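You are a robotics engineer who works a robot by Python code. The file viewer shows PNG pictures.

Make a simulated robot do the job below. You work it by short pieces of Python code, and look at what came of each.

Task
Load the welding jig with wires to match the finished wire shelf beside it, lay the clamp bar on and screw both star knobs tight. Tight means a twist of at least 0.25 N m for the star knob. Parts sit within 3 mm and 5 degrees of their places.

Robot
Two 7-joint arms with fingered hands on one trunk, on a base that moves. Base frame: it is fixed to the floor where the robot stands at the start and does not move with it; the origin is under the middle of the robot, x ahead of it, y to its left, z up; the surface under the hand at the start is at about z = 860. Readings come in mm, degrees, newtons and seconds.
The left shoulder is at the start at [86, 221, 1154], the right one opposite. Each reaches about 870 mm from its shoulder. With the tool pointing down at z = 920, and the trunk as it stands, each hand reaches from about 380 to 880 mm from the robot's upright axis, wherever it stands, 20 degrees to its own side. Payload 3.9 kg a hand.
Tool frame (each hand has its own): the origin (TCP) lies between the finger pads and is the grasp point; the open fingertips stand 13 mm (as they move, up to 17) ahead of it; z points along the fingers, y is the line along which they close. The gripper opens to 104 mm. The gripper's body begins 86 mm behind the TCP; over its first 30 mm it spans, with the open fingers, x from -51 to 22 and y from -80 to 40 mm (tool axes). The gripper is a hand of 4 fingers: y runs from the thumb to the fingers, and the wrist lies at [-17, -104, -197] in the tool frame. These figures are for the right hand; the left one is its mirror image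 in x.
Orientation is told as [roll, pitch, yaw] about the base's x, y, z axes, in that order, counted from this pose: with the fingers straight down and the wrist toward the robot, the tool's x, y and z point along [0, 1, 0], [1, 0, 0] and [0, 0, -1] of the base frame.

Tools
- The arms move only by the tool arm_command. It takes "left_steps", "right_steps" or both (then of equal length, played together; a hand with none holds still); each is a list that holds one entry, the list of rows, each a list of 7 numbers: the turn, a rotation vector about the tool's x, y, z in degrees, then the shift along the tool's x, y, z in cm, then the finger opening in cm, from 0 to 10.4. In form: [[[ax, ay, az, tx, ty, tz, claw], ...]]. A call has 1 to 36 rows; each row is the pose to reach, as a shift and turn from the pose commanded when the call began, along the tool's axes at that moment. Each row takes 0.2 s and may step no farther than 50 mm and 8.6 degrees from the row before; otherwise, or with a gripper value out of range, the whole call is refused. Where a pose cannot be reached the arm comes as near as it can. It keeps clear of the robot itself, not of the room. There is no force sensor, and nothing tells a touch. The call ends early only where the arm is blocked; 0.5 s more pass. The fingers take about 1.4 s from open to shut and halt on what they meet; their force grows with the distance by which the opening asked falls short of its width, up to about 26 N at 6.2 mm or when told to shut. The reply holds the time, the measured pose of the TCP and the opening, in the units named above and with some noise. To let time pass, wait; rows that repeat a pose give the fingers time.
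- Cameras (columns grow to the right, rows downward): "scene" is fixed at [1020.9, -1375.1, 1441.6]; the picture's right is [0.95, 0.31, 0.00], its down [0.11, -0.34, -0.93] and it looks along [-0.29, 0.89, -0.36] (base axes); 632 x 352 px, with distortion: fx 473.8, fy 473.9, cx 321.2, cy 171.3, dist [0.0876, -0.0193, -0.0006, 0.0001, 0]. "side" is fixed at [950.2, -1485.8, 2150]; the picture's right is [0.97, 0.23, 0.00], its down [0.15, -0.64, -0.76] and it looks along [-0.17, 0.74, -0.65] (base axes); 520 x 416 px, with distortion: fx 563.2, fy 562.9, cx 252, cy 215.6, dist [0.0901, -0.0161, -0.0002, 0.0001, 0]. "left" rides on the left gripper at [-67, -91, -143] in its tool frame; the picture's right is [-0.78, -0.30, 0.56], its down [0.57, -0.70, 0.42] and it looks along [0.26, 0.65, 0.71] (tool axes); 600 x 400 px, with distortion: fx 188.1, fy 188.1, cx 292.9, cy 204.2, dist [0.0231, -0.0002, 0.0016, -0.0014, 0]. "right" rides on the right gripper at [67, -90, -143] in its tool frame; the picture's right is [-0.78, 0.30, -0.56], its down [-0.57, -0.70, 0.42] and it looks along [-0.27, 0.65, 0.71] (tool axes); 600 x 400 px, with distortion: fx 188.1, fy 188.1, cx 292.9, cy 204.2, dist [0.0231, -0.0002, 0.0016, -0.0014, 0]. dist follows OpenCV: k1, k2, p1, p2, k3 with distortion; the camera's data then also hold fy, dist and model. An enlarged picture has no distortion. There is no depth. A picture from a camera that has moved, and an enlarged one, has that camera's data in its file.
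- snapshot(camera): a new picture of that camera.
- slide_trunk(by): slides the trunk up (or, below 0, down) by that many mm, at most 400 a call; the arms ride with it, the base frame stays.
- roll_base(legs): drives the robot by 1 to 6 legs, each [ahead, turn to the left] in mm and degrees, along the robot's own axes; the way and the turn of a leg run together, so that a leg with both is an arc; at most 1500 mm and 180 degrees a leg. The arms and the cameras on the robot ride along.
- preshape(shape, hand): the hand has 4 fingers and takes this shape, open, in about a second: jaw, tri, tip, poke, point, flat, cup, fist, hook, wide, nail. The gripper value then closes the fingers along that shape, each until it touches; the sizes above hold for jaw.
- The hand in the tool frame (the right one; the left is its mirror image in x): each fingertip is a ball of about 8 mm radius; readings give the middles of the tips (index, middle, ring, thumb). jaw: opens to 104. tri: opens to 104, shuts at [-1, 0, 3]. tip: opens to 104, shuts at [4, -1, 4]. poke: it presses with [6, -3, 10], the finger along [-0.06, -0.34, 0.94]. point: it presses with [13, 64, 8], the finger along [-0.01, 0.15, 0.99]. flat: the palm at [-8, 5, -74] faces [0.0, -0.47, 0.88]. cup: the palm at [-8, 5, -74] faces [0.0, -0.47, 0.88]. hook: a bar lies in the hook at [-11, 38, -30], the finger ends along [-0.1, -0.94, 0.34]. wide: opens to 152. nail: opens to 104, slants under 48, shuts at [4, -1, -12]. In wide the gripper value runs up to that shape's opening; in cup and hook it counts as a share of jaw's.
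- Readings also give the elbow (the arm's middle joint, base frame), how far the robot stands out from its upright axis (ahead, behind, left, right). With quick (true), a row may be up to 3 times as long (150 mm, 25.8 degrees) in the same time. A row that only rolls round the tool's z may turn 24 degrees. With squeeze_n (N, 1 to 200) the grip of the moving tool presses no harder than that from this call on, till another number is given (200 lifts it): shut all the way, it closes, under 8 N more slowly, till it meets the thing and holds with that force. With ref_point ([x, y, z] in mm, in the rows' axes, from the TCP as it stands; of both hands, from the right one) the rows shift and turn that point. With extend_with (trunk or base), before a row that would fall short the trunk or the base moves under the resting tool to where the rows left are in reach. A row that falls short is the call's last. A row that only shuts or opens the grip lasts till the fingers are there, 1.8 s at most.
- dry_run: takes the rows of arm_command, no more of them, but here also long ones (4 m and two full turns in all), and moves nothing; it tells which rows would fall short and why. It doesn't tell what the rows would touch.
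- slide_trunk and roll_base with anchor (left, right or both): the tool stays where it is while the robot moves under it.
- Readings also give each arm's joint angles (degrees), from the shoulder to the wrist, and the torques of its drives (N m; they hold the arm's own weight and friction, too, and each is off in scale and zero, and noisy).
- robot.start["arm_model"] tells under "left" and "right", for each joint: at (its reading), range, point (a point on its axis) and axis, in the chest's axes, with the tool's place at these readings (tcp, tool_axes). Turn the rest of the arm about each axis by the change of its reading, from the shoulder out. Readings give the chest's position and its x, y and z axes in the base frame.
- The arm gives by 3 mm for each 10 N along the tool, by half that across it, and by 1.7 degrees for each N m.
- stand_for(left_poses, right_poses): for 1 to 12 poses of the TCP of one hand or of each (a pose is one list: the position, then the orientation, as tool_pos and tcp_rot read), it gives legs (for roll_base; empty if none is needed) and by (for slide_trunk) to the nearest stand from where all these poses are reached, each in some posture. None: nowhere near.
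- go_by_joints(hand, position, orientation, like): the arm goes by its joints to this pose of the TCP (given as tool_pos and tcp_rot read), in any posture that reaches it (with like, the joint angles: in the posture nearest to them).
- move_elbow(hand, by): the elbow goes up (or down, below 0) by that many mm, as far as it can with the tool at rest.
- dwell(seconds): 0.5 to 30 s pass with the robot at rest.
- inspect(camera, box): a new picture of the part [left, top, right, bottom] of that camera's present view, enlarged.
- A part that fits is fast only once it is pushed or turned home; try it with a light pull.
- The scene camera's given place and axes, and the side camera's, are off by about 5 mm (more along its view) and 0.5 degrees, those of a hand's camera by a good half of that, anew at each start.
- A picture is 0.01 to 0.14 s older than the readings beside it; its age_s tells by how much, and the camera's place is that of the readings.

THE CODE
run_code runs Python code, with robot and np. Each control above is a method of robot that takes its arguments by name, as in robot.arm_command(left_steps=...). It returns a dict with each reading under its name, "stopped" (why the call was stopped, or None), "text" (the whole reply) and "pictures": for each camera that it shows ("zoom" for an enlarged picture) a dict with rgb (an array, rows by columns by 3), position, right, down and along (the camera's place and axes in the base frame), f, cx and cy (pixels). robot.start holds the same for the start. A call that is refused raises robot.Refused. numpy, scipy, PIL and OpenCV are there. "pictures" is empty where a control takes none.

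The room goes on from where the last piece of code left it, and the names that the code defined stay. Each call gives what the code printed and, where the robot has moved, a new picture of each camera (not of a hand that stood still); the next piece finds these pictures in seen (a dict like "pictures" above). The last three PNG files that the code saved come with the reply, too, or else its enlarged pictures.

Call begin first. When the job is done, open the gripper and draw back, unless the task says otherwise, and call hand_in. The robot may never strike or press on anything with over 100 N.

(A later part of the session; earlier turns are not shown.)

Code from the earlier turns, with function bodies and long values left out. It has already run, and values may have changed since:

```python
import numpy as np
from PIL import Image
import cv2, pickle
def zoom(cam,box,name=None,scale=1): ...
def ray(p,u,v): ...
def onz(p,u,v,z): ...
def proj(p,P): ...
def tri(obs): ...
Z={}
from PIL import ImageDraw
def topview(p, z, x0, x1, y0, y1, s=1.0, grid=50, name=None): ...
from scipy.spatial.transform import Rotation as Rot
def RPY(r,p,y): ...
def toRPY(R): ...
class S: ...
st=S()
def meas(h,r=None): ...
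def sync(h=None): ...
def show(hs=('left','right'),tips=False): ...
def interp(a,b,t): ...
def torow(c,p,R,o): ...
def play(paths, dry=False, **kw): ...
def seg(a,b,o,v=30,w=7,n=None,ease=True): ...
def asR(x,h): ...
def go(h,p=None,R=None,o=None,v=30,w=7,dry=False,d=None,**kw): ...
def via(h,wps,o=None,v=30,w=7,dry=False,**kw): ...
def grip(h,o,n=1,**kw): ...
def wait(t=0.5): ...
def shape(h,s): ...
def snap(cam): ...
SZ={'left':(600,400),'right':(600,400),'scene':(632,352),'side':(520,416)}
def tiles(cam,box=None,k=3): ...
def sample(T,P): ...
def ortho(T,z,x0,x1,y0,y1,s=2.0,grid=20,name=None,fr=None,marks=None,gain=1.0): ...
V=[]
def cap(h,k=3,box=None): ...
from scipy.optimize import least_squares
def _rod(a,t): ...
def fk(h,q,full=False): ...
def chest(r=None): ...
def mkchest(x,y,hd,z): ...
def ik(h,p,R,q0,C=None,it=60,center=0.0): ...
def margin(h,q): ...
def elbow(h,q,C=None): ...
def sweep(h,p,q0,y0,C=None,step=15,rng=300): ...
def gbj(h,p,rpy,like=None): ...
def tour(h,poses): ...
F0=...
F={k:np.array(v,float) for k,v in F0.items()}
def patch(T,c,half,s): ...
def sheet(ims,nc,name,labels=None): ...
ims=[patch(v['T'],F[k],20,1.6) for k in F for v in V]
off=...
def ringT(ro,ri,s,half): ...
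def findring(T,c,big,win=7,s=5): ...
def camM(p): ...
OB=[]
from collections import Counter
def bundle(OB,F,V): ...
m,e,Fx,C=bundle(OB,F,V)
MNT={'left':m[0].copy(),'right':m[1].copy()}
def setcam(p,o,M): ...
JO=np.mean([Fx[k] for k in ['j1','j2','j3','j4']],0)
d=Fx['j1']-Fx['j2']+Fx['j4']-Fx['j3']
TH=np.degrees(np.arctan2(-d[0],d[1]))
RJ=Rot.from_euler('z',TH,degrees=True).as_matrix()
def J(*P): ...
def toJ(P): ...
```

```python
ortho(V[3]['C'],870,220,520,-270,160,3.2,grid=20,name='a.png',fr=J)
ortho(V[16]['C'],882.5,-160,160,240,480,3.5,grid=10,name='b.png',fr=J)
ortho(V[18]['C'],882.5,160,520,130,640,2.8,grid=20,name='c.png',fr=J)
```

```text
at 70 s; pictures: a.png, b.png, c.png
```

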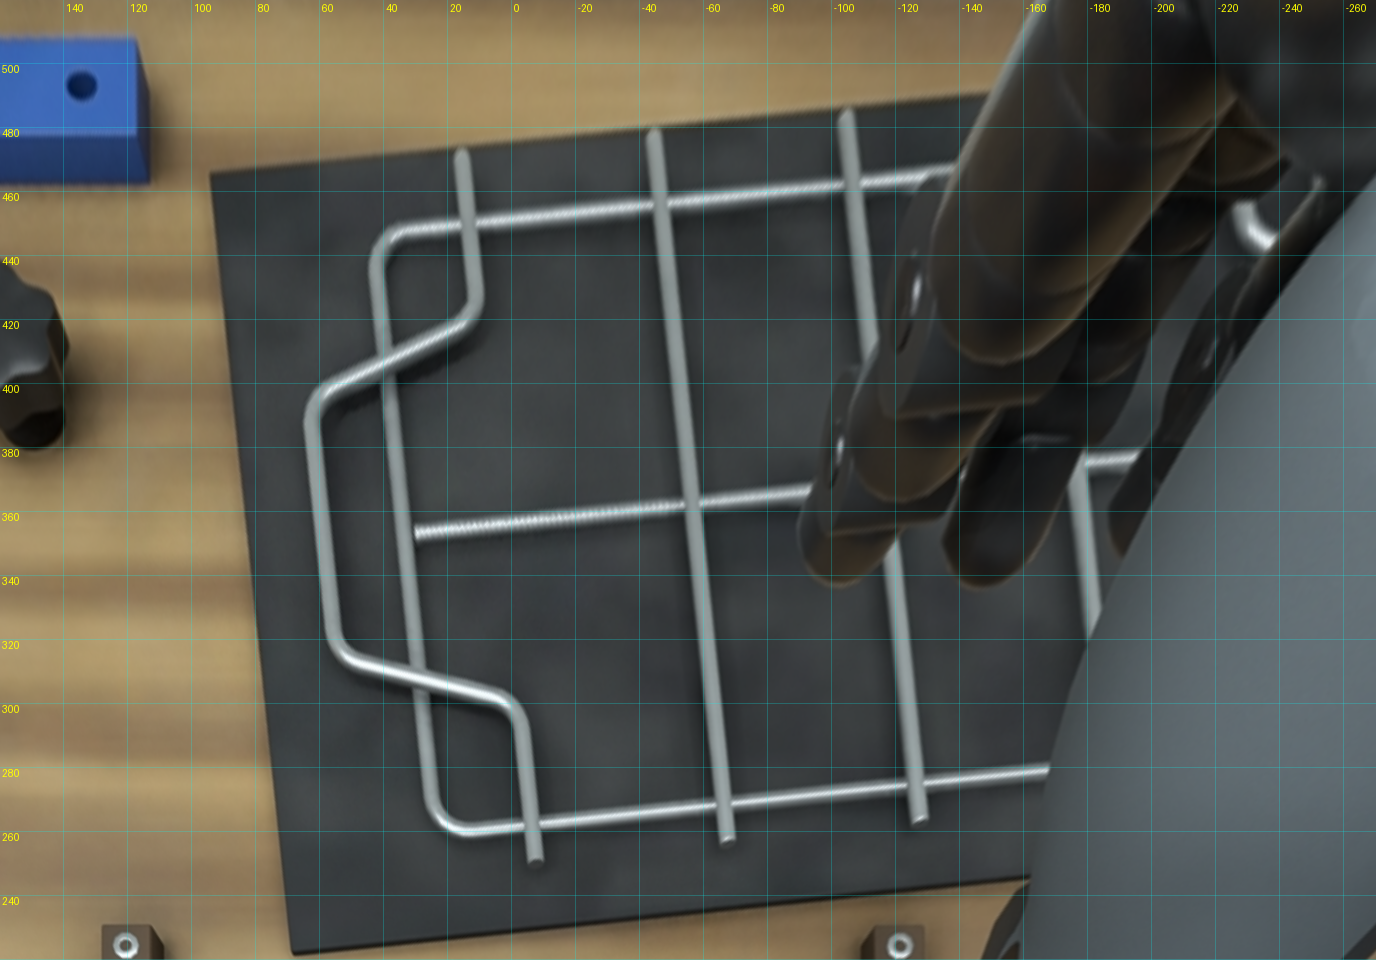

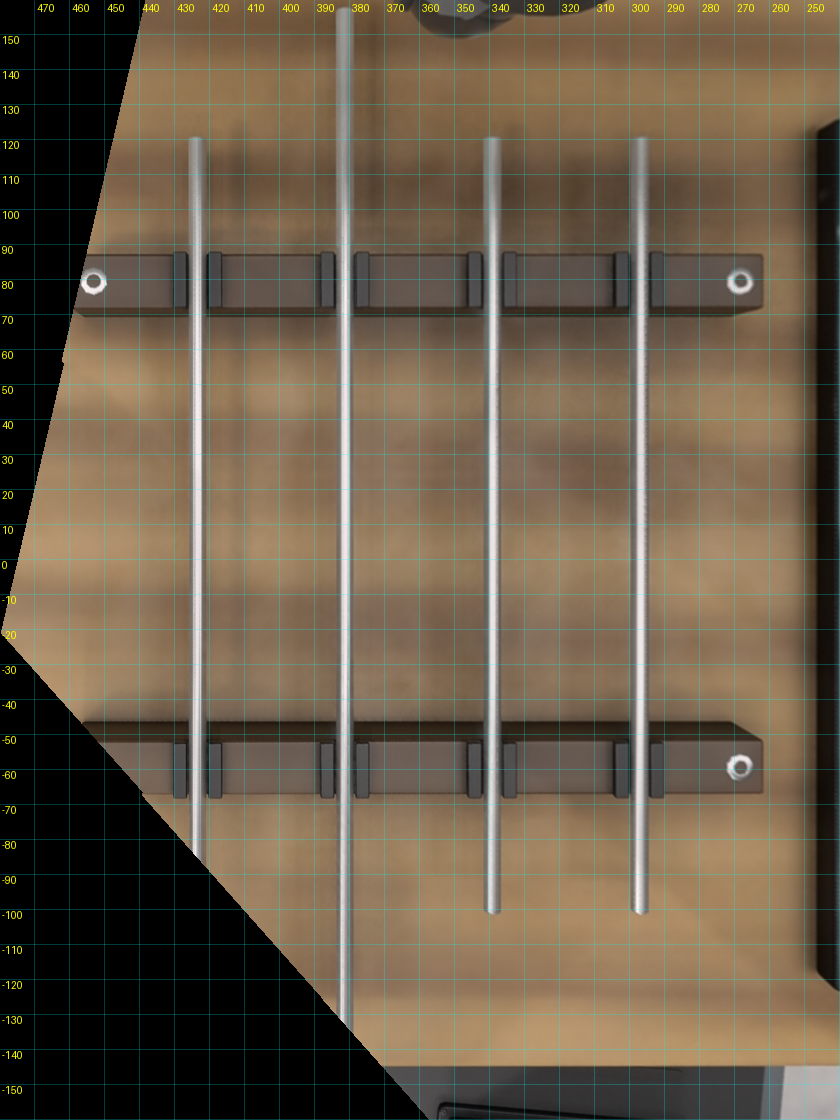

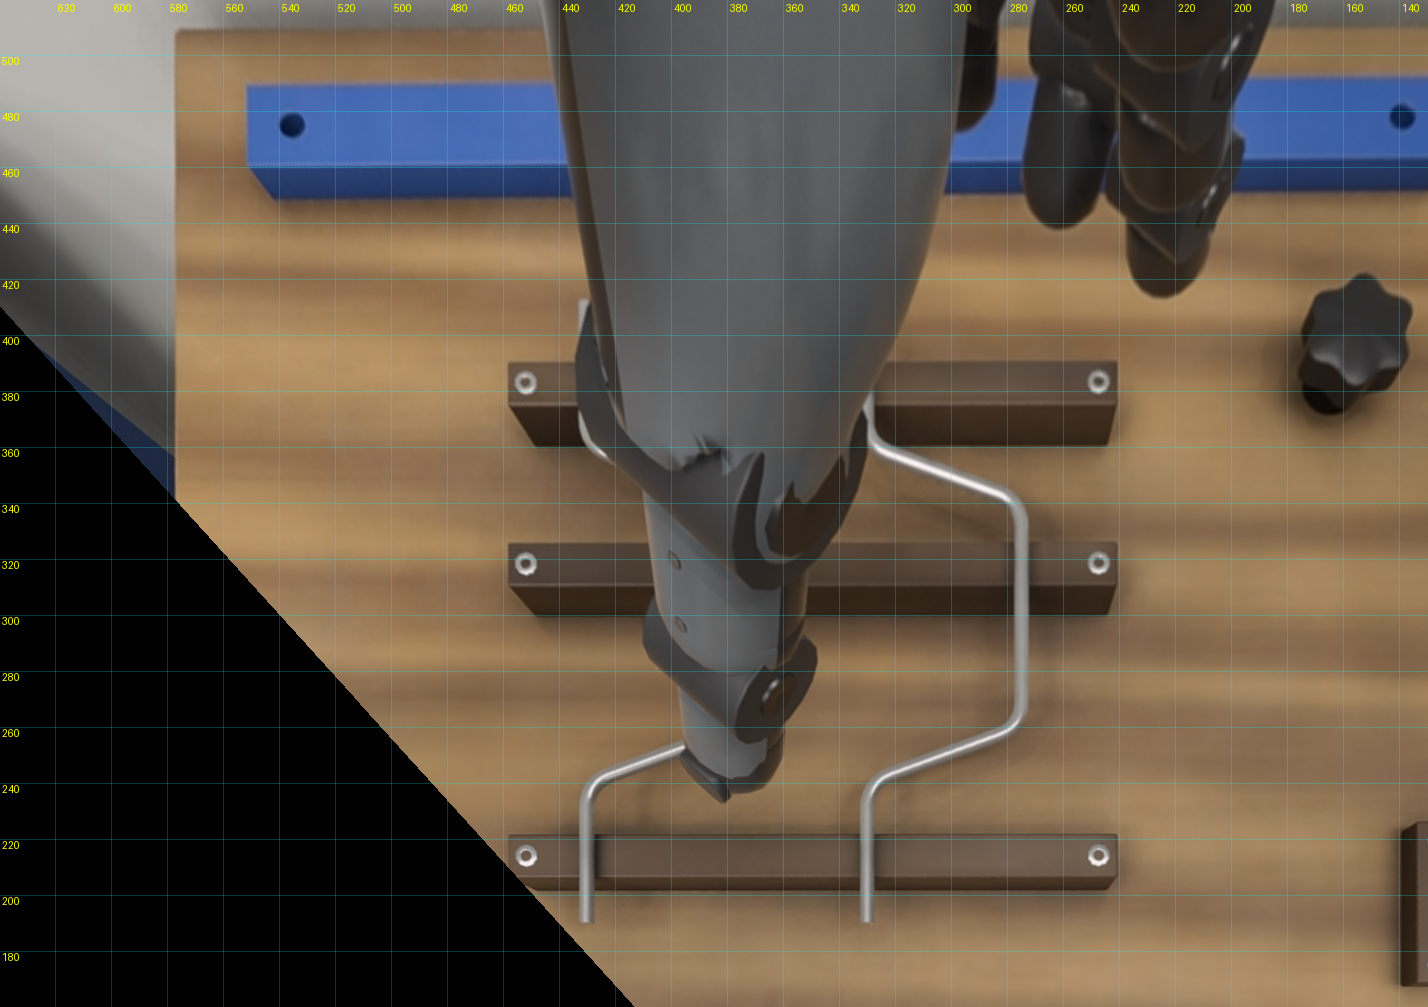

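```python
go('left',[560,100,1100],-5)
ims=[];labs=[]
def zoomat(cam,P,mm,p0=None):
    p=p0 or snap(cam); uv=proj(p,P)[0]; dist=(np.array(P)-p['position'])@p['along']; W,H=SZ[cam]
    hh=max(mm*p['f']/dist/2,H/12/1.5); hw=hh*W/H
    cx=np.clip(uv[0],hw,W-hw);cy=np.clip(uv[1],hh,H-hh)
    return zoom(cam,[int(round(x)) for x in (cx-hw,cy-hh,cx+hw,cy+hh)])
for s_ in ['jaw','tri','tip','nail']:
    shape('left',s_)
    for o in [30,15,5,0]:
        grip('left',o); wait(0.5); print(s_,o,st.last['left_gripper_width'],st.last['left_fingertips'])
        if o in (15,5):
            p=zoomat('scene',meas('left')[0]+[0,0,40],170); ims.append(cv2.resize(p['rgb'],(632,352))[:,140:492]); labs.append(s_+str(o))
            p=zoomat('left',meas('left')[0],70); ims.append(cv2.resize(p['rgb'],(528,352))[:,88:440]); labs.append(s_+str(o))
sheet(ims,4,'a.png',labs)
```

```text
jaw 30 30.1 [[-8.8, 21.8, 4.2], [10.9, 22.2, 4.0], [31.0, 23.2, -0.1], [-0.5, -23.4, 3.4]]
jaw 15 14.8 [[-7.3, 15.0, 4.5], [10.6, 15.0, 3.8], [31.3, 16.5, 0.4], [-0.1, -16.6, 3.0]]
jaw 5 4.1 [[-7.2, 9.9, 4.6], [11.4, 9.7, 4.1], [30.3, 11.8, 0.1], [-0.4, -10.9, 2.9]]
jaw 0 0.0 [[-6.8, 4.2, 3.6], [11.0, 3.7, 2.6], [29.8, 4.2, -0.2], [2.8, -2.7, 1.5]]
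tri 30 29.0 [[-9.3, 21.2, 4.2], [10.6, 21.8, 3.5], [29.8, -6.4, -54.5], [0.4, -23.4, 3.2]]
tri 15 14.3 [[-8.5, 16.0, 4.4], [10.8, 15.1, 3.7], [29.7, -7.3, -53.9], [0.4, -15.9, 2.4]]
tri 5 2.7 [[-8.8, 10.0, 4.6], [11.0, 10.0, 3.8], [30.2, -6.6, -53.6], [0.2, -10.9, 2.8]]
tri 0 0.1 [[-7.4, 4.9, 3.8], [10.7, 2.6, 3.4], [29.3, -5.8, -59.5], [0.8, -2.3, 1.7]]
tip 30 29.9 [[-8.7, 21.8, 3.8], [11.1, -3.3, -46.0], [30.4, -7.9, -54.5], [0.4, -23.7, 2.4]]
tip 15 13.8 [[-7.3, 14.0, 3.8], [11.1, -3.3, -46.0], [30.4, -7.9, -54.5], [0.4, -16.3, 3.0]]
tip 5 4.4 [[-7.0, 9.3, 3.8], [11.2, -3.9, -46.2], [29.9, -7.4, -55.3], [0.6, -9.6, 2.2]]
tip 0 0.2 [[-5.9, -10.3, -2.5], [10.9, -0.4, -50.1], [30.0, -6.7, -61.1], [4.4, 4.6, -2.1]]
nail 30 29.4 [[-9.2, 21.7, -11.1], [10.3, -3.7, -45.9], [30.2, -7.5, -53.8], [-0.7, -23.2, -12.8]]
nail 15 14.6 [[-8.5, 13.6, -11.1], [10.8, -4.0, -44.6], [30.2, -7.5, -53.8], [-1.2, -17.6, -13.3]]
nail 5 4.8 [[-8.2, 9.3, -12.2], [11.0, -4.2, -46.1], [30.2, -7.5, -53.8], [0.4, -10.7, -13.7]]
nail 0 0.0 [[-7.4, 1.6, -13.3], [11.2, -2.9, -53.0], [29.9, -7.4, -61.2], [2.0, -3.3, -14.7]]
at 105 s; pictures: scene, left, side, a.png
```

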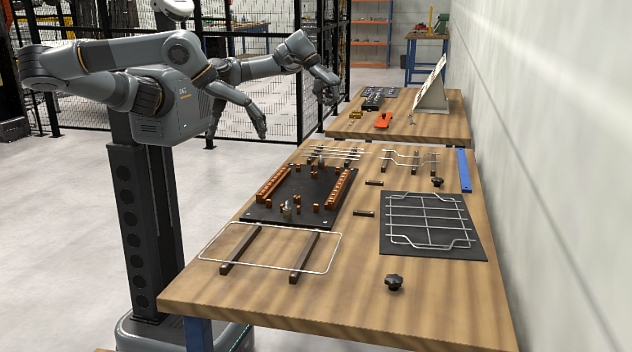

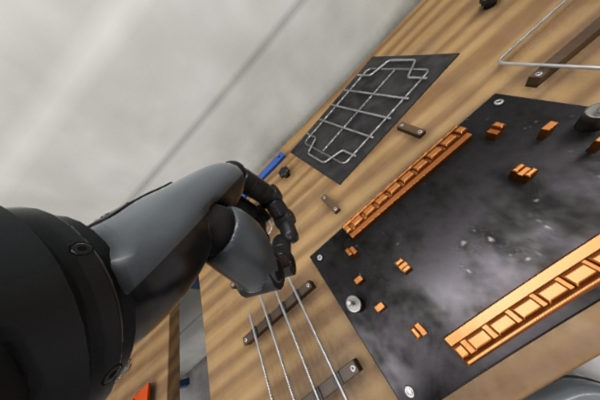

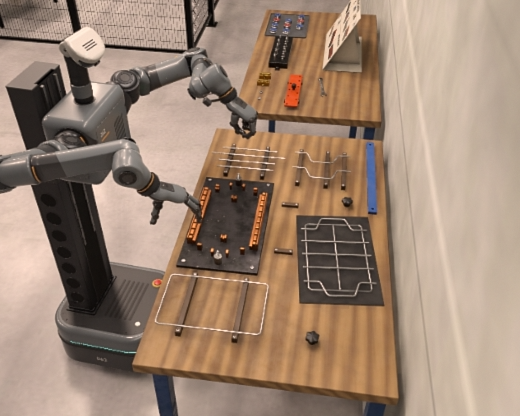

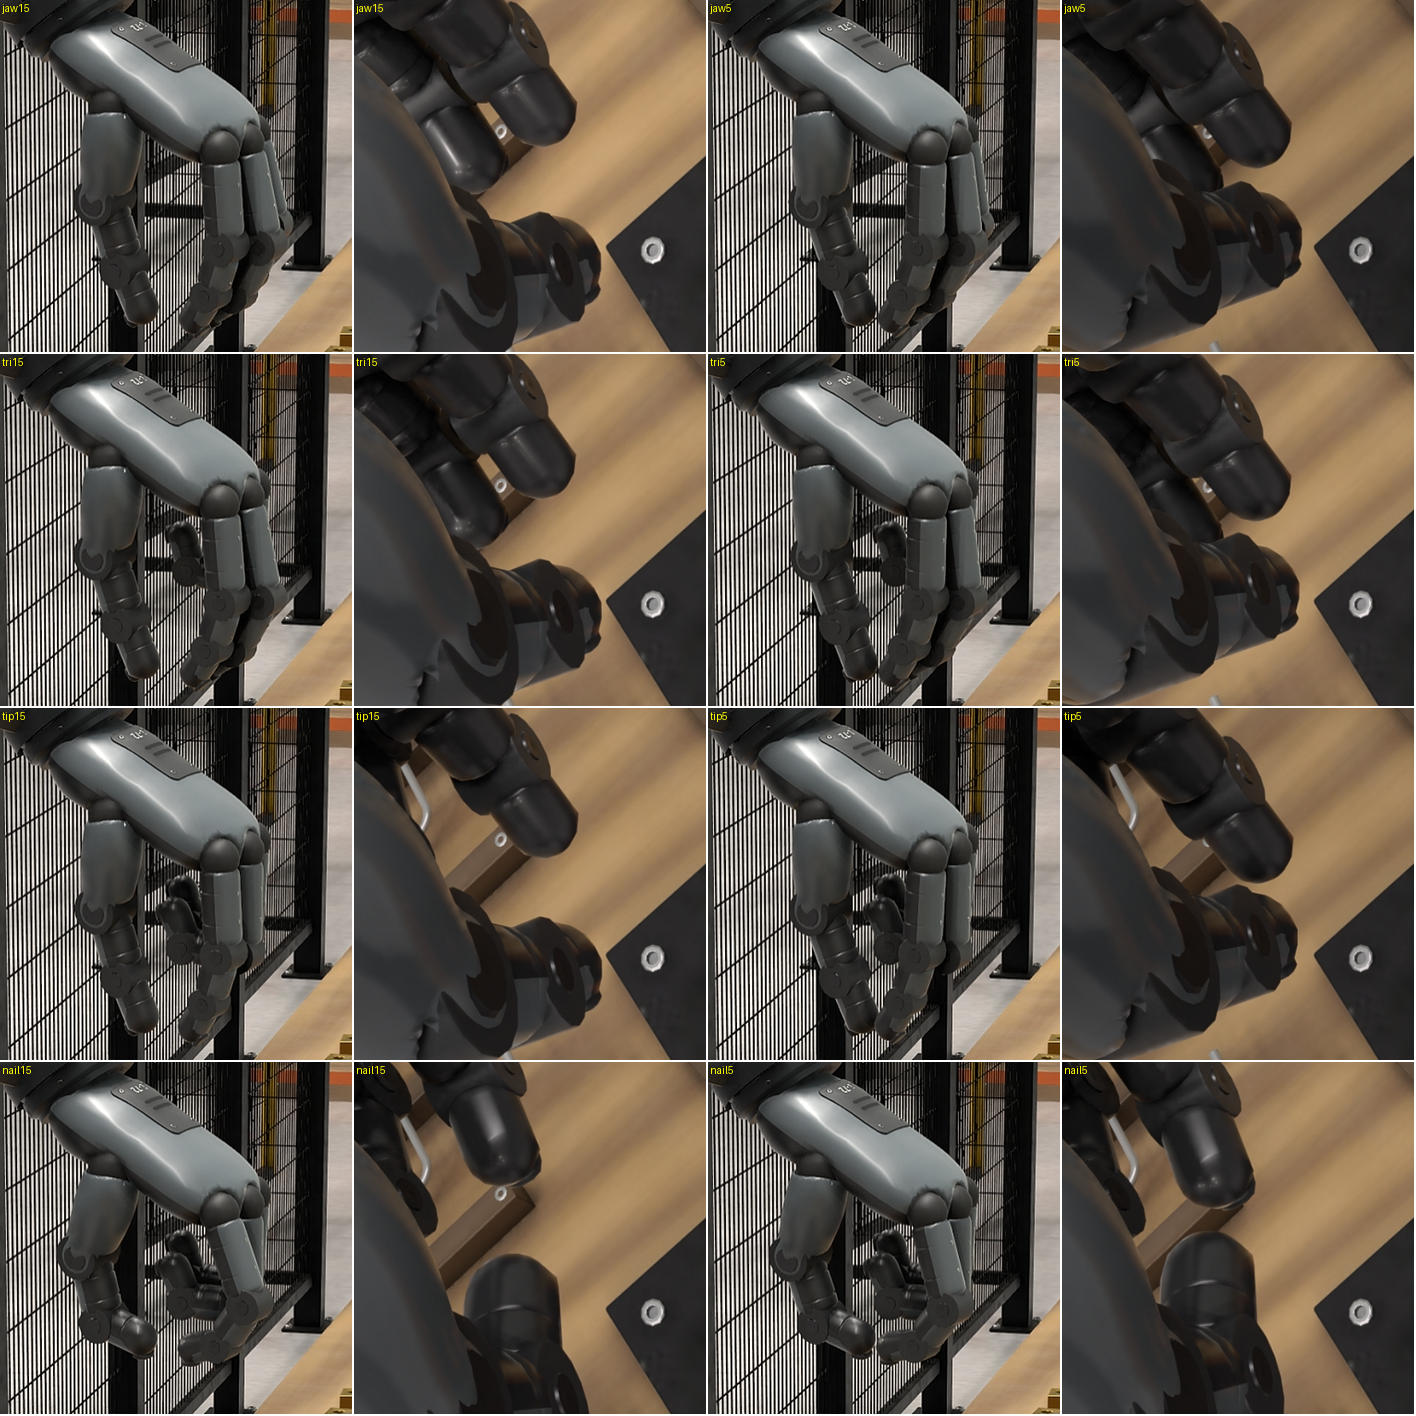

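```python
shape('left','tri')
Z['b1']=zoom('side',[30,230,230,416],'a.png',2)
Z['b2']=zoom('scene',[90,230,310,352],'b.png',2)
ims=[np.array(ortho(V[i]['C'],882.5,-160,200,-510,-250,2.0,grid=20,fr=J)) for i in (1,8,7)]
sheet(ims,3,'c.png')
```

```text
at 108 s; pictures: scene, left, side, a.png, b.png, c.png
```

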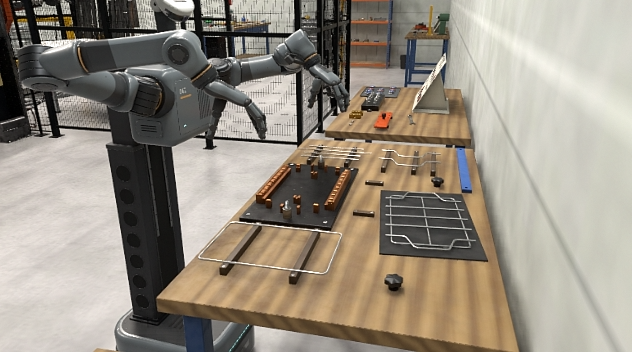

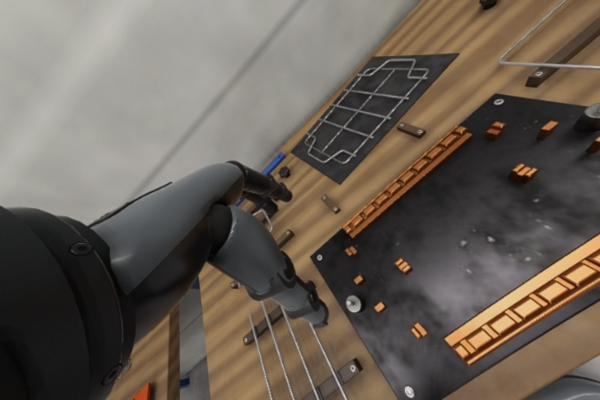

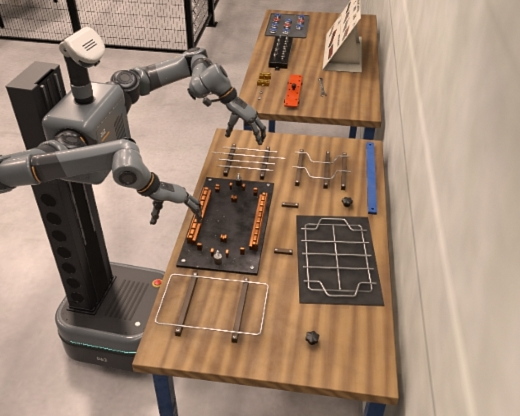

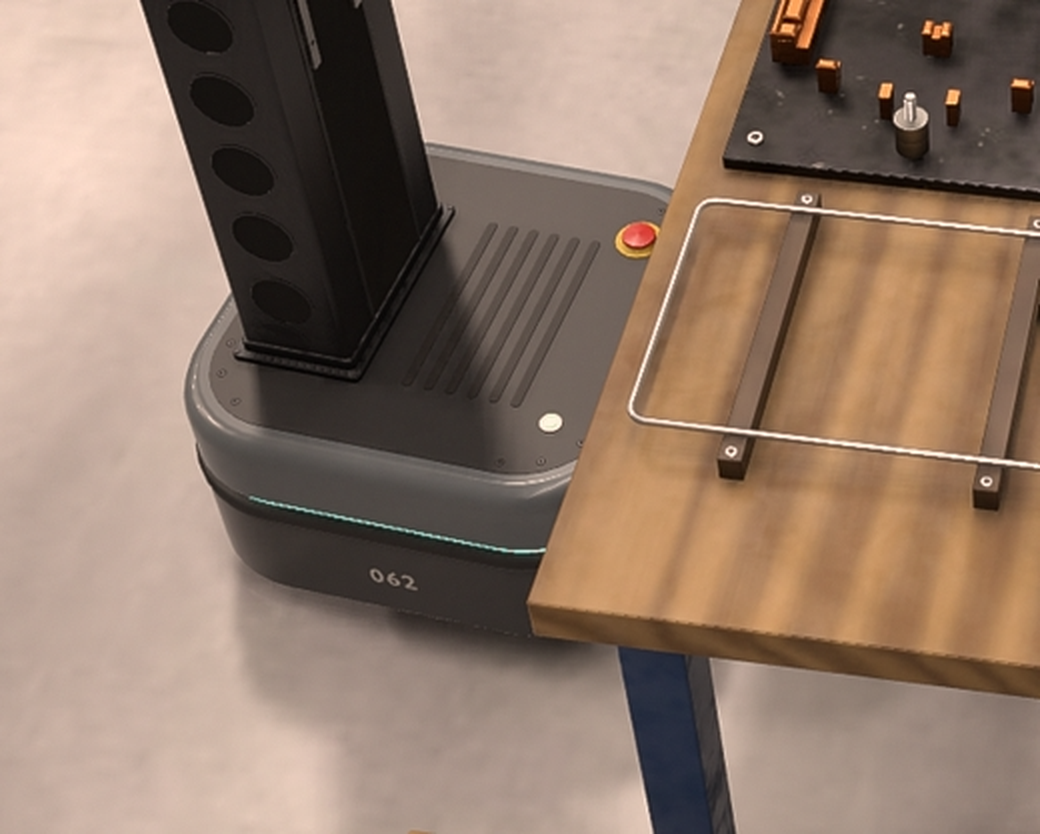

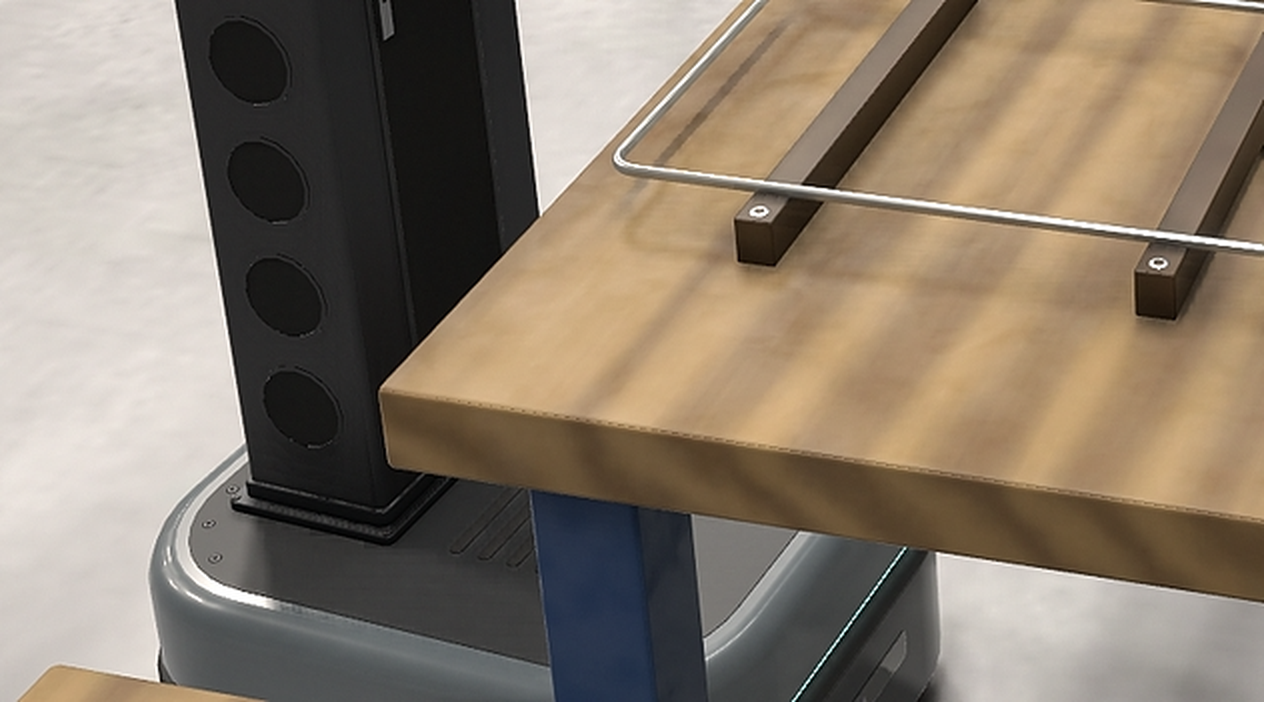

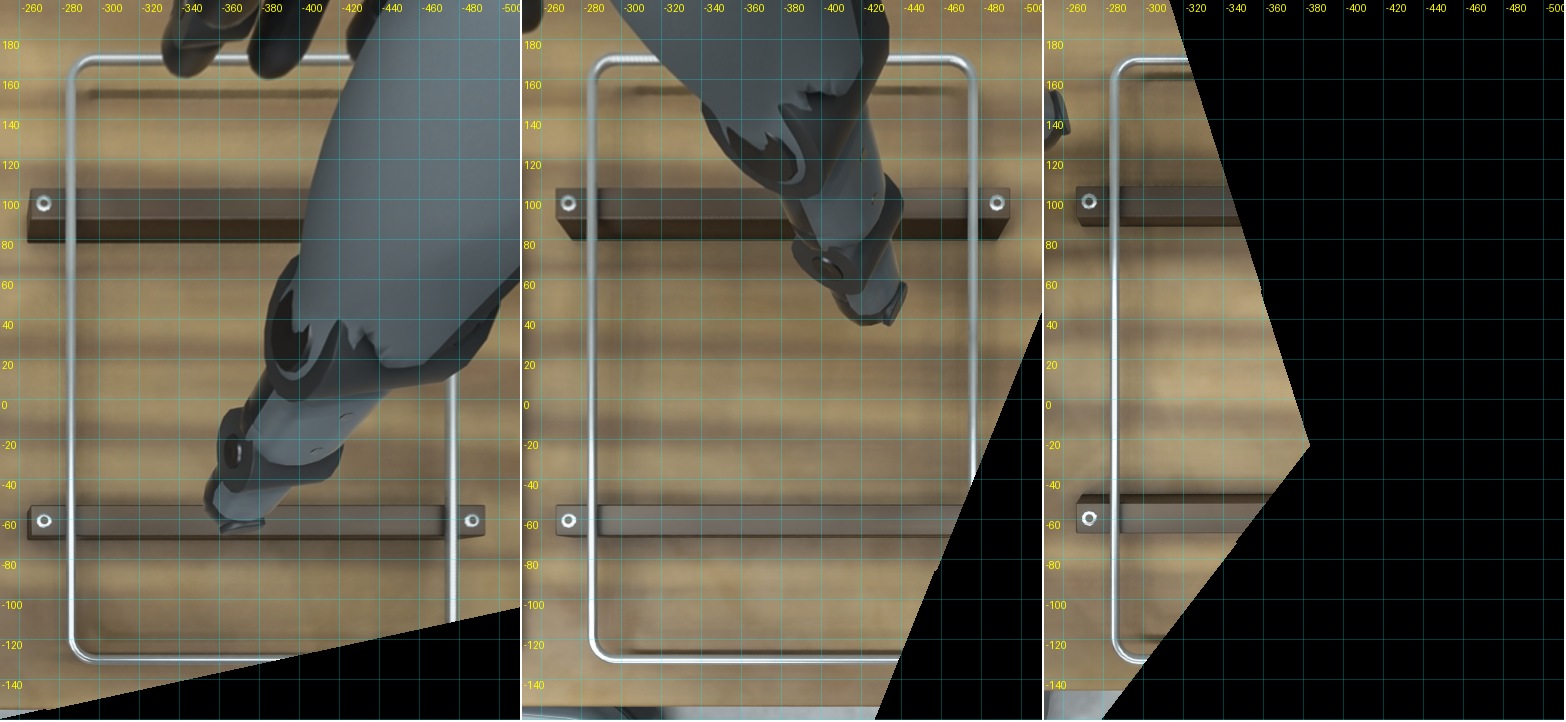

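```python
def segdist(a,b,c,d):
    t=np.linspace(0,1,12)[:,None]; A=a+(b-a)*t;B=c+(d-c)*t
    return np.min(np.linalg.norm(A[:,None]-B[None],axis=2))
def chain(h,q):
    P,R,pts,_=fk(h,q,True); return [pts[1],pts[3],pts[5],P-R[:,2]*80,P]
def armgap(ql,qr):
    A=chain('left',ql);B=chain('right',qr)
    return min(segdist(A[i],A[i+1],B[j],B[j+1]) for i in range(4) for j in range(4))
def chestgap(h,q):
    A=chain(h,q); t=np.linspace(0,1,10)[:,None]; P=np.vstack([A[1]+(A[2]-A[1])*t,A[2]+(A[3]-A[2])*t])
    lo=np.array([-100,-150,-150]);hi=np.array([160,150,100]); return np.min(np.linalg.norm(np.maximum(0,np.maximum(lo-P,P-hi)),axis=1))
def frameposes(c,ang,z,mode='ccw'):
    # ang: direction (deg, base) from the centre to the left hand's side
    u=np.array([np.cos(np.radians(ang)),np.sin(np.radians(ang)),0]); c=np.array([c[0],c[1],z])
    return (c+150*u,RPY(0,0,ang-180)),(c-150*u,RPY(0,0,ang))
FC=J(20,-380.5,0); qn=np.array([55,60,-44,95,100,-80,-50.])
def evalst(x,y,hd,z,c,ang,zz):
    C=mkchest(x,y,hd,z); L,Rr=frameposes(c,ang,zz)
    ql,el=ik('left',*L,qn,C,center=0.3,it=40); qr,er=ik('right',*Rr,qn,C,center=0.3,it=40)
    return max(el,er),min(margin('left',ql),margin('right',qr)),armgap(ql,qr),min(chestgap('left',ql),chestgap('right',qr)),ql,qr
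res=[]
for x in (120,170,220):
  for y in (-150,-220,-290):
    for hd in (-20,-35,-50):
      for z in (1150,1250):
        a=evalst(x,y,hd,z,FC,TH,885)
        if a[0]<1: res.append((round(a[1]),x,y,hd,z,round(a[2]),round(a[3]),np.round(a[4]),np.round(a[5])))
res.sort(key=lambda r:-r[0])
for r_ in res[:20]: print(r_)
```

```text
(21, 120, -290, -50, 1250, 300, 123, array([  47.,   64.,  -54.,   68.,  114.,  -94., -116.]), array([ 35.,  24., -79., 120.,  14., -70.,  43.]))
(19, 120, -220, -50, 1250, 300, 149, array([  57.,   52.,  -58.,   53.,  112.,  -96., -116.]), array([ 36.,  32., -72., 120.,  23., -64.,  36.]))
(17, 170, -150, -50, 1250, 300, 167, array([  59.,   44.,  -57.,   54.,  110.,  -93., -109.]), array([ 30.,  46., -65., 127.,  30., -58.,  28.]))
(15, 170, -220, -50, 1250, 300, 126, array([  50.,   58.,  -54.,   73.,  112.,  -91., -106.]), array([ 28.,  39., -71., 129.,  19., -65.,  34.]))
(15, 170, -290, -50, 1250, 300, 96, array([  40.,   69.,  -49.,   84.,  114.,  -90., -108.]), array([ 27.,  30., -78., 129.,   9., -72.,  40.]))
(14, 120, -290, -35, 1250, 300, 110, array([  67.,   35.,  -65.,   41.,  110.,  -99., -123.]), array([ 25.,  37., -72., 130.,   7., -72.,  48.]))
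(13, 120, -220, -50, 1150, 300, 175, array([  64.,   62.,  -61.,   64.,  121., -100., -109.]), array([ 52.,  38., -70., 131.,  36., -70.,  45.]))
(13, 120, -290, -50, 1150, 286, 139, array([  56.,   74.,  -56.,   77.,  123.,  -99., -110.]), array([ 56.,  29., -77., 131.,  30., -76.,  55.]))
(11, 120, -150, -50, 1150, 300, 203, array([  73.,   44.,  -62.,   40.,  116., -104., -113.]), array([ 50.,  45., -64., 128.,  45., -65.,  35.]))
(9, 220, -150, -50, 1250, 300, 151, array([ 54.,  50., -56.,  72., 109., -88., -99.]), array([ 22.,  54., -62., 135.,  28., -57.,  25.]))
(8, 220, -290, -50, 1250, 300, 61, array([  33.,   72.,  -44.,   97.,  112.,  -86., -101.]), array([  9.,  32., -73., 136.,   1., -74.,  27.]))
(7, 170, -150, -50, 1150, 300, 182, array([  66.,   54.,  -59.,   65.,  118.,  -97., -100.]), array([ 42.,  52., -60., 137.,  43., -66.,  33.]))
(7, 170, -290, -35, 1250, 300, 76, array([  61.,   46.,  -65.,   67.,  112.,  -93., -111.]), array([ 13.,  40., -70., 137.,   0., -73.,  44.]))
(7, 220, -220, -50, 1250, 300, 101, array([ 45.,  62., -51.,  87., 111., -87., -98.]), array([ 19.,  45., -69., 137.,  15., -65.,  31.]))
(6, 170, -220, -35, 1250, 300, 115, array([  67.,   30.,  -64.,   46.,  109.,  -96., -114.]), array([ 13.,  52., -61., 138.,  11., -64.,  40.]))
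(4, 170, -220, -50, 1150, 300, 146, array([  58.,   67.,  -55.,   81.,  121.,  -95., -100.]), array([ 43.,  43., -67., 140.,  33., -74.,  42.]))
(4, 170, -290, -50, 1150, 290, 107, array([  47.,   78.,  -47.,   91.,  123.,  -95., -102.]), array([ 39.,  29., -72., 140.,  22., -85.,  46.]))
(4, 220, -290, -35, 1250, 300, 38, array([  56.,   51.,  -63.,   83.,  112.,  -89., -103.]), array([-28.,  17., -55., 140., -14., -73.,   3.]))
(3, 120, -290, -35, 1150, 300, 132, array([  74.,   47.,  -69.,   56.,  120., -103., -114.]), array([ 42.,  42., -70., 141.,  23., -82.,  58.]))
(3, 170, -290, -35, 1150, 300, 14, array([  69.,   55.,  -65.,   75.,  121.,  -97., -105.]), array([-14.,  -3., -55., 141., -16., -97.,  -2.]))
at 108 s; pictures: none, as the robot has not moved
```

```python
res=[]
for x in (60,100,140):
  for y in (-150,-200,-250):
    for hd in (-50,-60,-70):
      for z in (1200,1250,1300):
        a=evalst(x,y,hd,z,FC,TH,885)
        if a[0]<1:
            b=evalst(x,y,15,z,JO,TH+90,895); 
            res.append((round(a[1]),round(b[1]),round(b[0]),x,y,hd,z,round(a[2]),round(a[3]),np.round(a[4]),np.round(a[5])))
res.sort(key=lambda r:-min(r[0],r[1]))
for r_ in res[:12]: print(r_)
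go('right',[380,-330,1100],20)
p=snap('right'); Image.fromarray(p['rgb']).resize((1200,800)).save('a.png')
```

```text
(22, 26, 0, 100, -250, -70, 1300, 300, 134, array([  17.,   72.,  -27.,   64.,  111.,  -93., -122.]), array([ 42.,   5., -83.,  96.,  25., -56.,  26.]))
(21, 23, 0, 100, -200, -70, 1300, 300, 146, array([  29.,   67.,  -35.,   55.,  110.,  -94., -122.]), array([ 45.,   8., -80.,  94.,  32., -54.,  21.]))
(21, 26, 0, 100, -250, -60, 1300, 300, 139, array([  38.,   62.,  -45.,   56.,  110.,  -94., -122.]), array([ 37.,  14., -79., 103.,  20., -59.,  30.]))
(20, 20, 0, 100, -250, -70, 1250, 298, 147, array([  14.,   78.,  -23.,   71.,  116.,  -95., -118.]), array([ 49.,   7., -83., 103.,  30., -61.,  31.]))
(19, 22, 0, 100, -150, -70, 1300, 300, 160, array([  41.,   58.,  -41.,   39.,  106.,  -96., -124.]), array([ 48.,  11., -77.,  90.,  39., -51.,  14.]))
(19, 23, 0, 100, -200, -60, 1300, 300, 154, array([  48.,   53.,  -49.,   41.,  107.,  -96., -125.]), array([ 39.,  18., -76., 102.,  26., -56.,  25.]))
(19, 20, 0, 100, -250, -60, 1250, 300, 147, array([  39.,   69.,  -45.,   64.,  114.,  -96., -118.]), array([ 44.,  17., -79., 110.,  25., -64.,  35.]))
(23, 19, 0, 140, -250, -50, 1300, 300, 129, array([  48.,   54.,  -54.,   61.,  109.,  -92., -116.]), array([ 26.,  29., -74., 117.,  12., -62.,  34.]))
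(25, 19, 0, 140, -250, -60, 1300, 300, 130, array([  30.,   67.,  -40.,   72.,  110.,  -90., -115.]), array([ 32.,  20., -79., 111.,  17., -61.,  29.]))
(26, 19, 0, 140, -250, -70, 1300, 300, 130, array([   7.,   74.,  -20.,   77.,  111.,  -89., -115.]), array([ 36.,  12., -83., 104.,  22., -59.,  24.]))
(18, 18, 0, 100, -200, -60, 1250, 300, 164, array([  48.,   61.,  -50.,   53.,  113.,  -97., -118.]), array([ 45.,  21., -75., 108.,  31., -60.,  30.]))
(19, 18, 0, 100, -200, -70, 1250, 300, 160, array([  27.,   74.,  -33.,   63.,  114.,  -96., -117.]), array([ 51.,  11., -79., 100.,  36., -58.,  25.]))
at 110 s; pictures: scene, right, left, side, a.png
```

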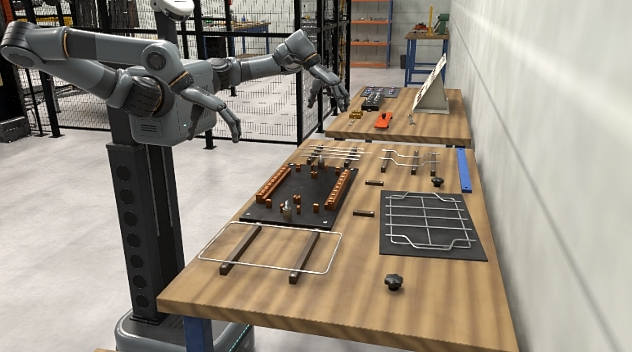

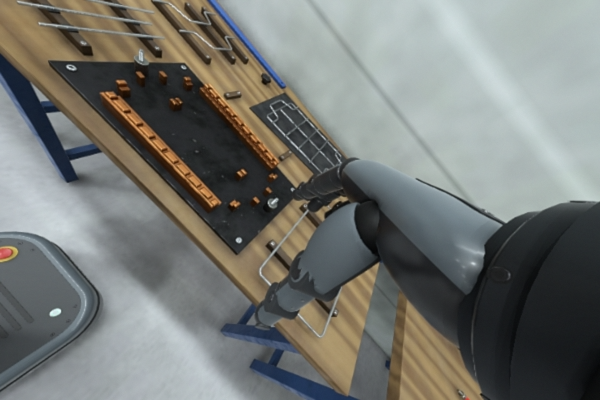

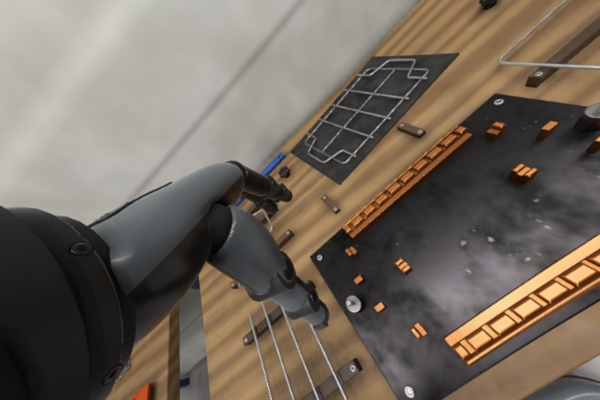

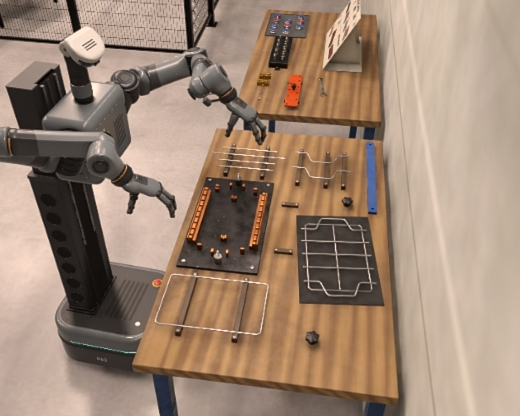

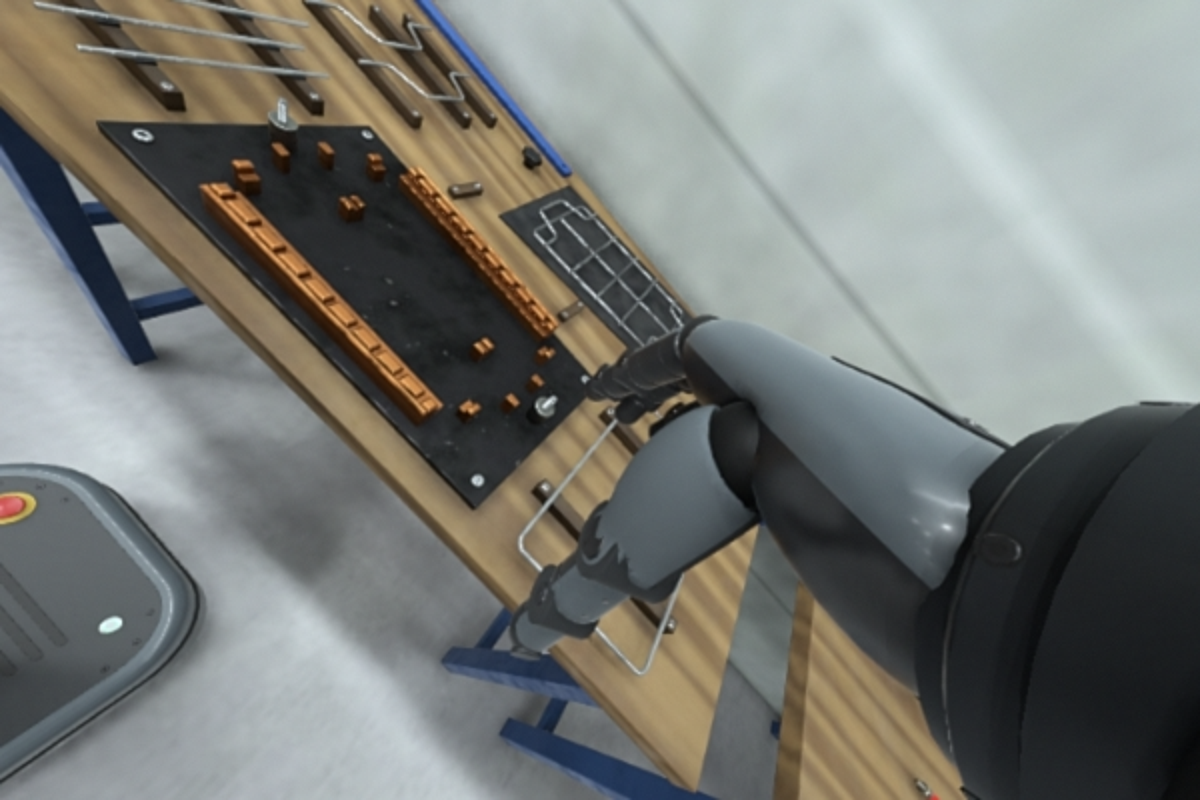

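```python
LM={}
for k,(a,b,z) in {'j1':(110,215.3,875.5),'j2':(110,-215.3,875.5),'j3':(-110,-215.3,875.5),'j4':(-110,215.3,875.5),
 's1':(223.1,120.1,872),'s2':(177.1,120.1,872),'s3':(223,-120.3,872),'s4':(177,-120.3,872),
 'f1':(100,-272.3,880),'f2':(100,-488.2,880),'f3':(-60,-272.3,880),'f4':(-60,-488.2,880),
 'w1':(80.1,453.6,880),'w2':(80.1,267.3,880),'w3':(-60,453.6,880),'w4':(-60,267.3,880),
 'b1':(385.5,453.6,880),'b2':(385.5,247.2,880),'b3':(320.4,453.6,880),'b4':(320.4,247.2,880),'b5':(215.2,453.6,880),'b6':(215.2,247.2,880)}.items(): LM[k]=J(a,b,z)
def fixcam(p,h):
    o=np.array(p['position']);M=camM(p);mm=MNT[h]
    return setcam(p,o+M@mm[:3],M@Rot.from_rotvec(np.radians(mm[3:])).as_matrix())
def box6(cam,uv,k=6):
    W,H=SZ[cam]; hw,hh=W/k/2,H/k/2; cx=np.clip(uv[0],hw,W-hw);cy=np.clip(uv[1],hh,H-hh)
    return [int(round(x)) for x in (cx-hw,cy-hh,cx+hw,cy+hh)]
LOC=[]
def localize(h,apply=False,maxn=8,verbose=True):
    wait(0.5); t0,Rt=meas(h); p0=fixcam(snap(h),h); o0,M0=p0['position'],camM(p0); obs=[]
    cand=[]
    for k,X in LM.items():
        d=X-o0;L=np.linalg.norm(d)
        if d@p0['along']<0.25*L or -d[2]/L<0.45: continue
        uv=proj(p0,X)[0]
        if 8<uv[0]<592 and 8<uv[1]<392: cand.append((L,k,uv))
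    for L,k,uv in sorted(cand,key=lambda c:c[0]):
        if len(obs)>=maxn: break
        z=fixcam(zoom(h,box6(h,uv,5)),h); X,sc=findring([z],LM[k],k[0]=='j',win=4)
        if X is None or sc<0.72: continue
        d=X-o0; obs.append((k,d/np.linalg.norm(d)))
    def tf(x):
        E=Rot.from_rotvec(np.radians(x[3:])).as_matrix(); return E,t0+E@(o0-t0)+x[:3]
    def res(x):
        E,o=tf(x); r=[]
        for k,d in obs:
            w=LM[k]-o;L=np.linalg.norm(w); r+=list((w-L*(E@d))/(0.15*L/300+0.08))
        return np.concatenate([r,x/[.7,.7,.5,.13,.13,.13]])
    s=least_squares(res,np.zeros(6),loss='soft_l1',f_scale=2); E,o=tf(s.x)
    tp=(t0+s.x[:3],E@Rt)
    rr=np.linalg.norm(res(s.x)[:-6].reshape(-1,3),axis=1) if obs else [0]
    if verbose: print(h,'loc',[k for k,_ in obs],'res',round(float(np.max(rr)),1),'true-meas',s.x,'true-cmd',tp[0]-st.cmd[h][0],Rot.from_matrix(tp[1]@st.cmd[h][1].T).as_rotvec(degrees=True))
    if apply: st.cmd[h]=tp
    L_={'h':h,'tool':tp,'o':o,'M':E@M0,'p0':setcam(p0,o,E@M0),'meas':(t0,Rt),'n':len(obs)}; LOC.append(L_); return L_
def lzoom(L,P,k=6):
    return setcam(zoom(L['h'],box6(L['h'],proj(L['p0'],P)[0],k)),L['o'],L['M'])
def ltiles(L,P,k=4,pad=6):
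    uv=proj(L['p0'],P); b=(uv[:,0].min()-pad,uv[:,1].min()-pad,uv[:,0].max()+pad,uv[:,1].max()+pad)
    return [setcam(p,L['o'],L['M']) for p in tiles(L['h'],b,k)]
def drive(legs,**kw):
    st.last=robot.roll_base(legs=[[float(a),float(b)] for a,b in legs],**kw); wait(0.5)
    sync(); print('base',st.last['robot x, y, heading'],st.last['stopped'])
def trunk(by,**kw):
    st.last=robot.slide_trunk(by=float(by),**kw); wait(0.5); sync(); print('chest',st.last['chest position'],st.last['stopped'])
def driveto(x,y,hd,back=False):
    x0,y0,h0=st.last['robot x, y, heading']; d=np.hypot(x-x0,y-y0); a=np.degrees(np.arctan2(y-y0,x-x0))
    wr=lambda t:(t+180)%360-180
    if back: a=wr(a+180); d=-d
    drive([[0,wr(a-h0)],[d,0],[0,wr(hd-a)]])
play({'left':seg(st.cmd['left'],(np.array([520,170,1000.]),RPY(0,0,-80)),104),},dry=True)
go('left',[520,170,1010],-80); go('right',[480,-170,1010],60)
shape('right','tri')
L=localize('left');L=localize('right')
trunk(1270-st.last['chest position'][2]); show()
```

```text
left loc ['w4', 'j4', 'b6', 'b4', 'b2', 'j3'] res 0.3 true-meas [ 0.61 -0.45  0.09 -0.02 -0.05  0.05] true-cmd [ 2.21 -0.25  0.59] [-0.2  -0.18  0.25]
right loc ['j2', 'f1', 'j4', 'w4', 'j1', 'w2', 'b6'] res 0.6 true-meas [-0.21 -0.46  0.28 -0.   -0.02 -0.01] true-cmd [ 4.09 -2.96  3.48] [ 0.22 -0.03  0.79]
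chest [0.8, -0.4, 1266.6] None
left pos [ 522.   170.9 1126.5] rot [  0.1  -0.2 -79.8] w 103.7 err [0. 0. 0.] [0. 0. 0.] q [ 55  78 -40 115 113 -69 -33]
right pos [ 485.6 -171.6 1129.4] rot [ 0.1 -0.2 60.8] w 103.7 err [0. 0. 0.] [0. 0. 0.] q [ 55  93 -44 131 107 -54  -9]
at 120 s; pictures: scene, right, left, side, 516_zoom.png, 517_zoom.png, 518_zoom.png
```

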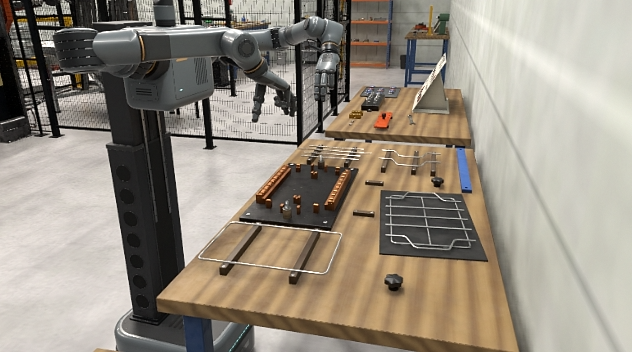

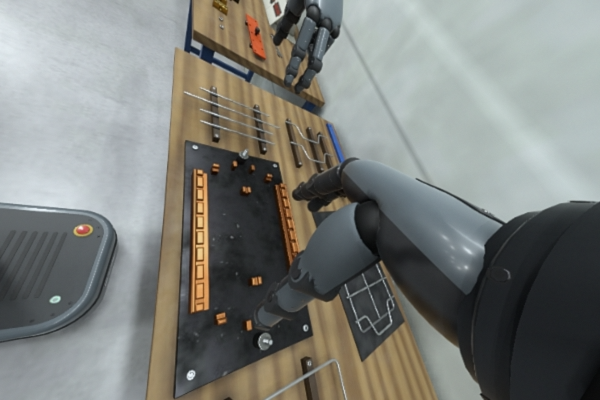

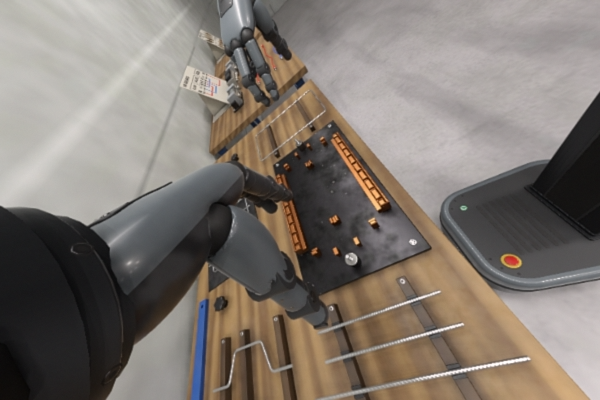

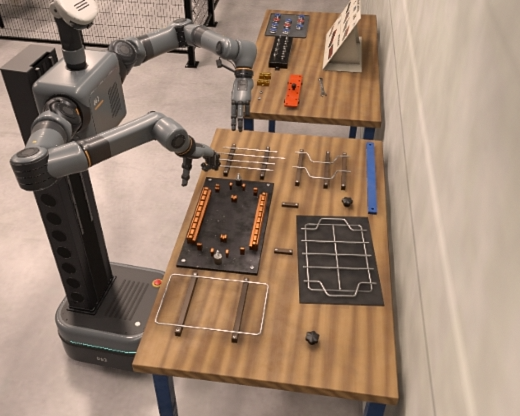

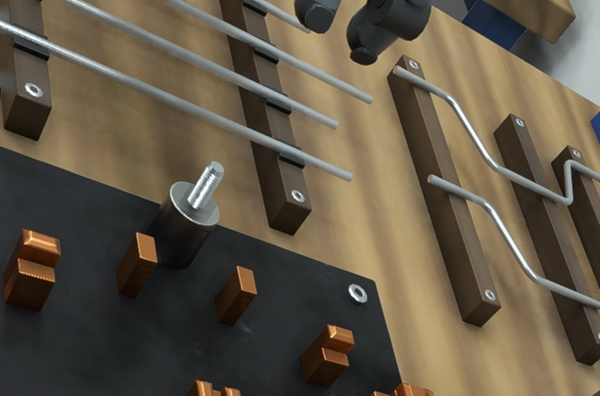

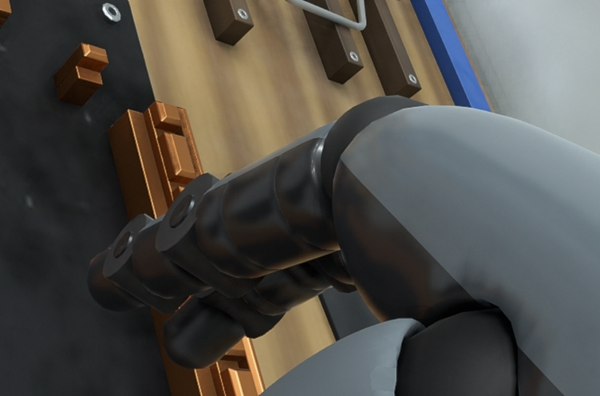

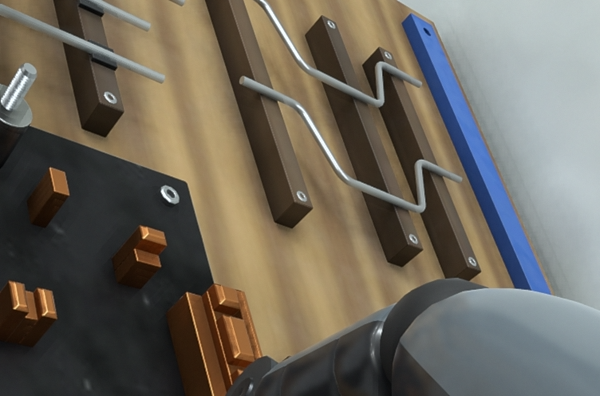

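```python
driveto(110,-240,-60); show(); print(st.last['chest position'],st.last['stands out'])
```

```text
base [112.5, -240.8, -60.4] None
left pos [ 515.8 -610.6 1126.8] rot [  -0.2   -0.1 -140.1] w 103.7 err [0. 0. 0.] [0. 0. 0.] q [ 55  78 -40 115 114 -69 -32]
right pos [ 200.8 -747.1 1128. ] rot [0.3 0.  0.3] w 103.7 err [0. 0. 0.] [0. 0. 0.] q [ 55  93 -44 131 107 -54  -9]
[109.9, -239.6, 1267.1] [574.0, 235.0, 545.0, 564.0]
at 126 s; pictures: scene, right, left, side
```

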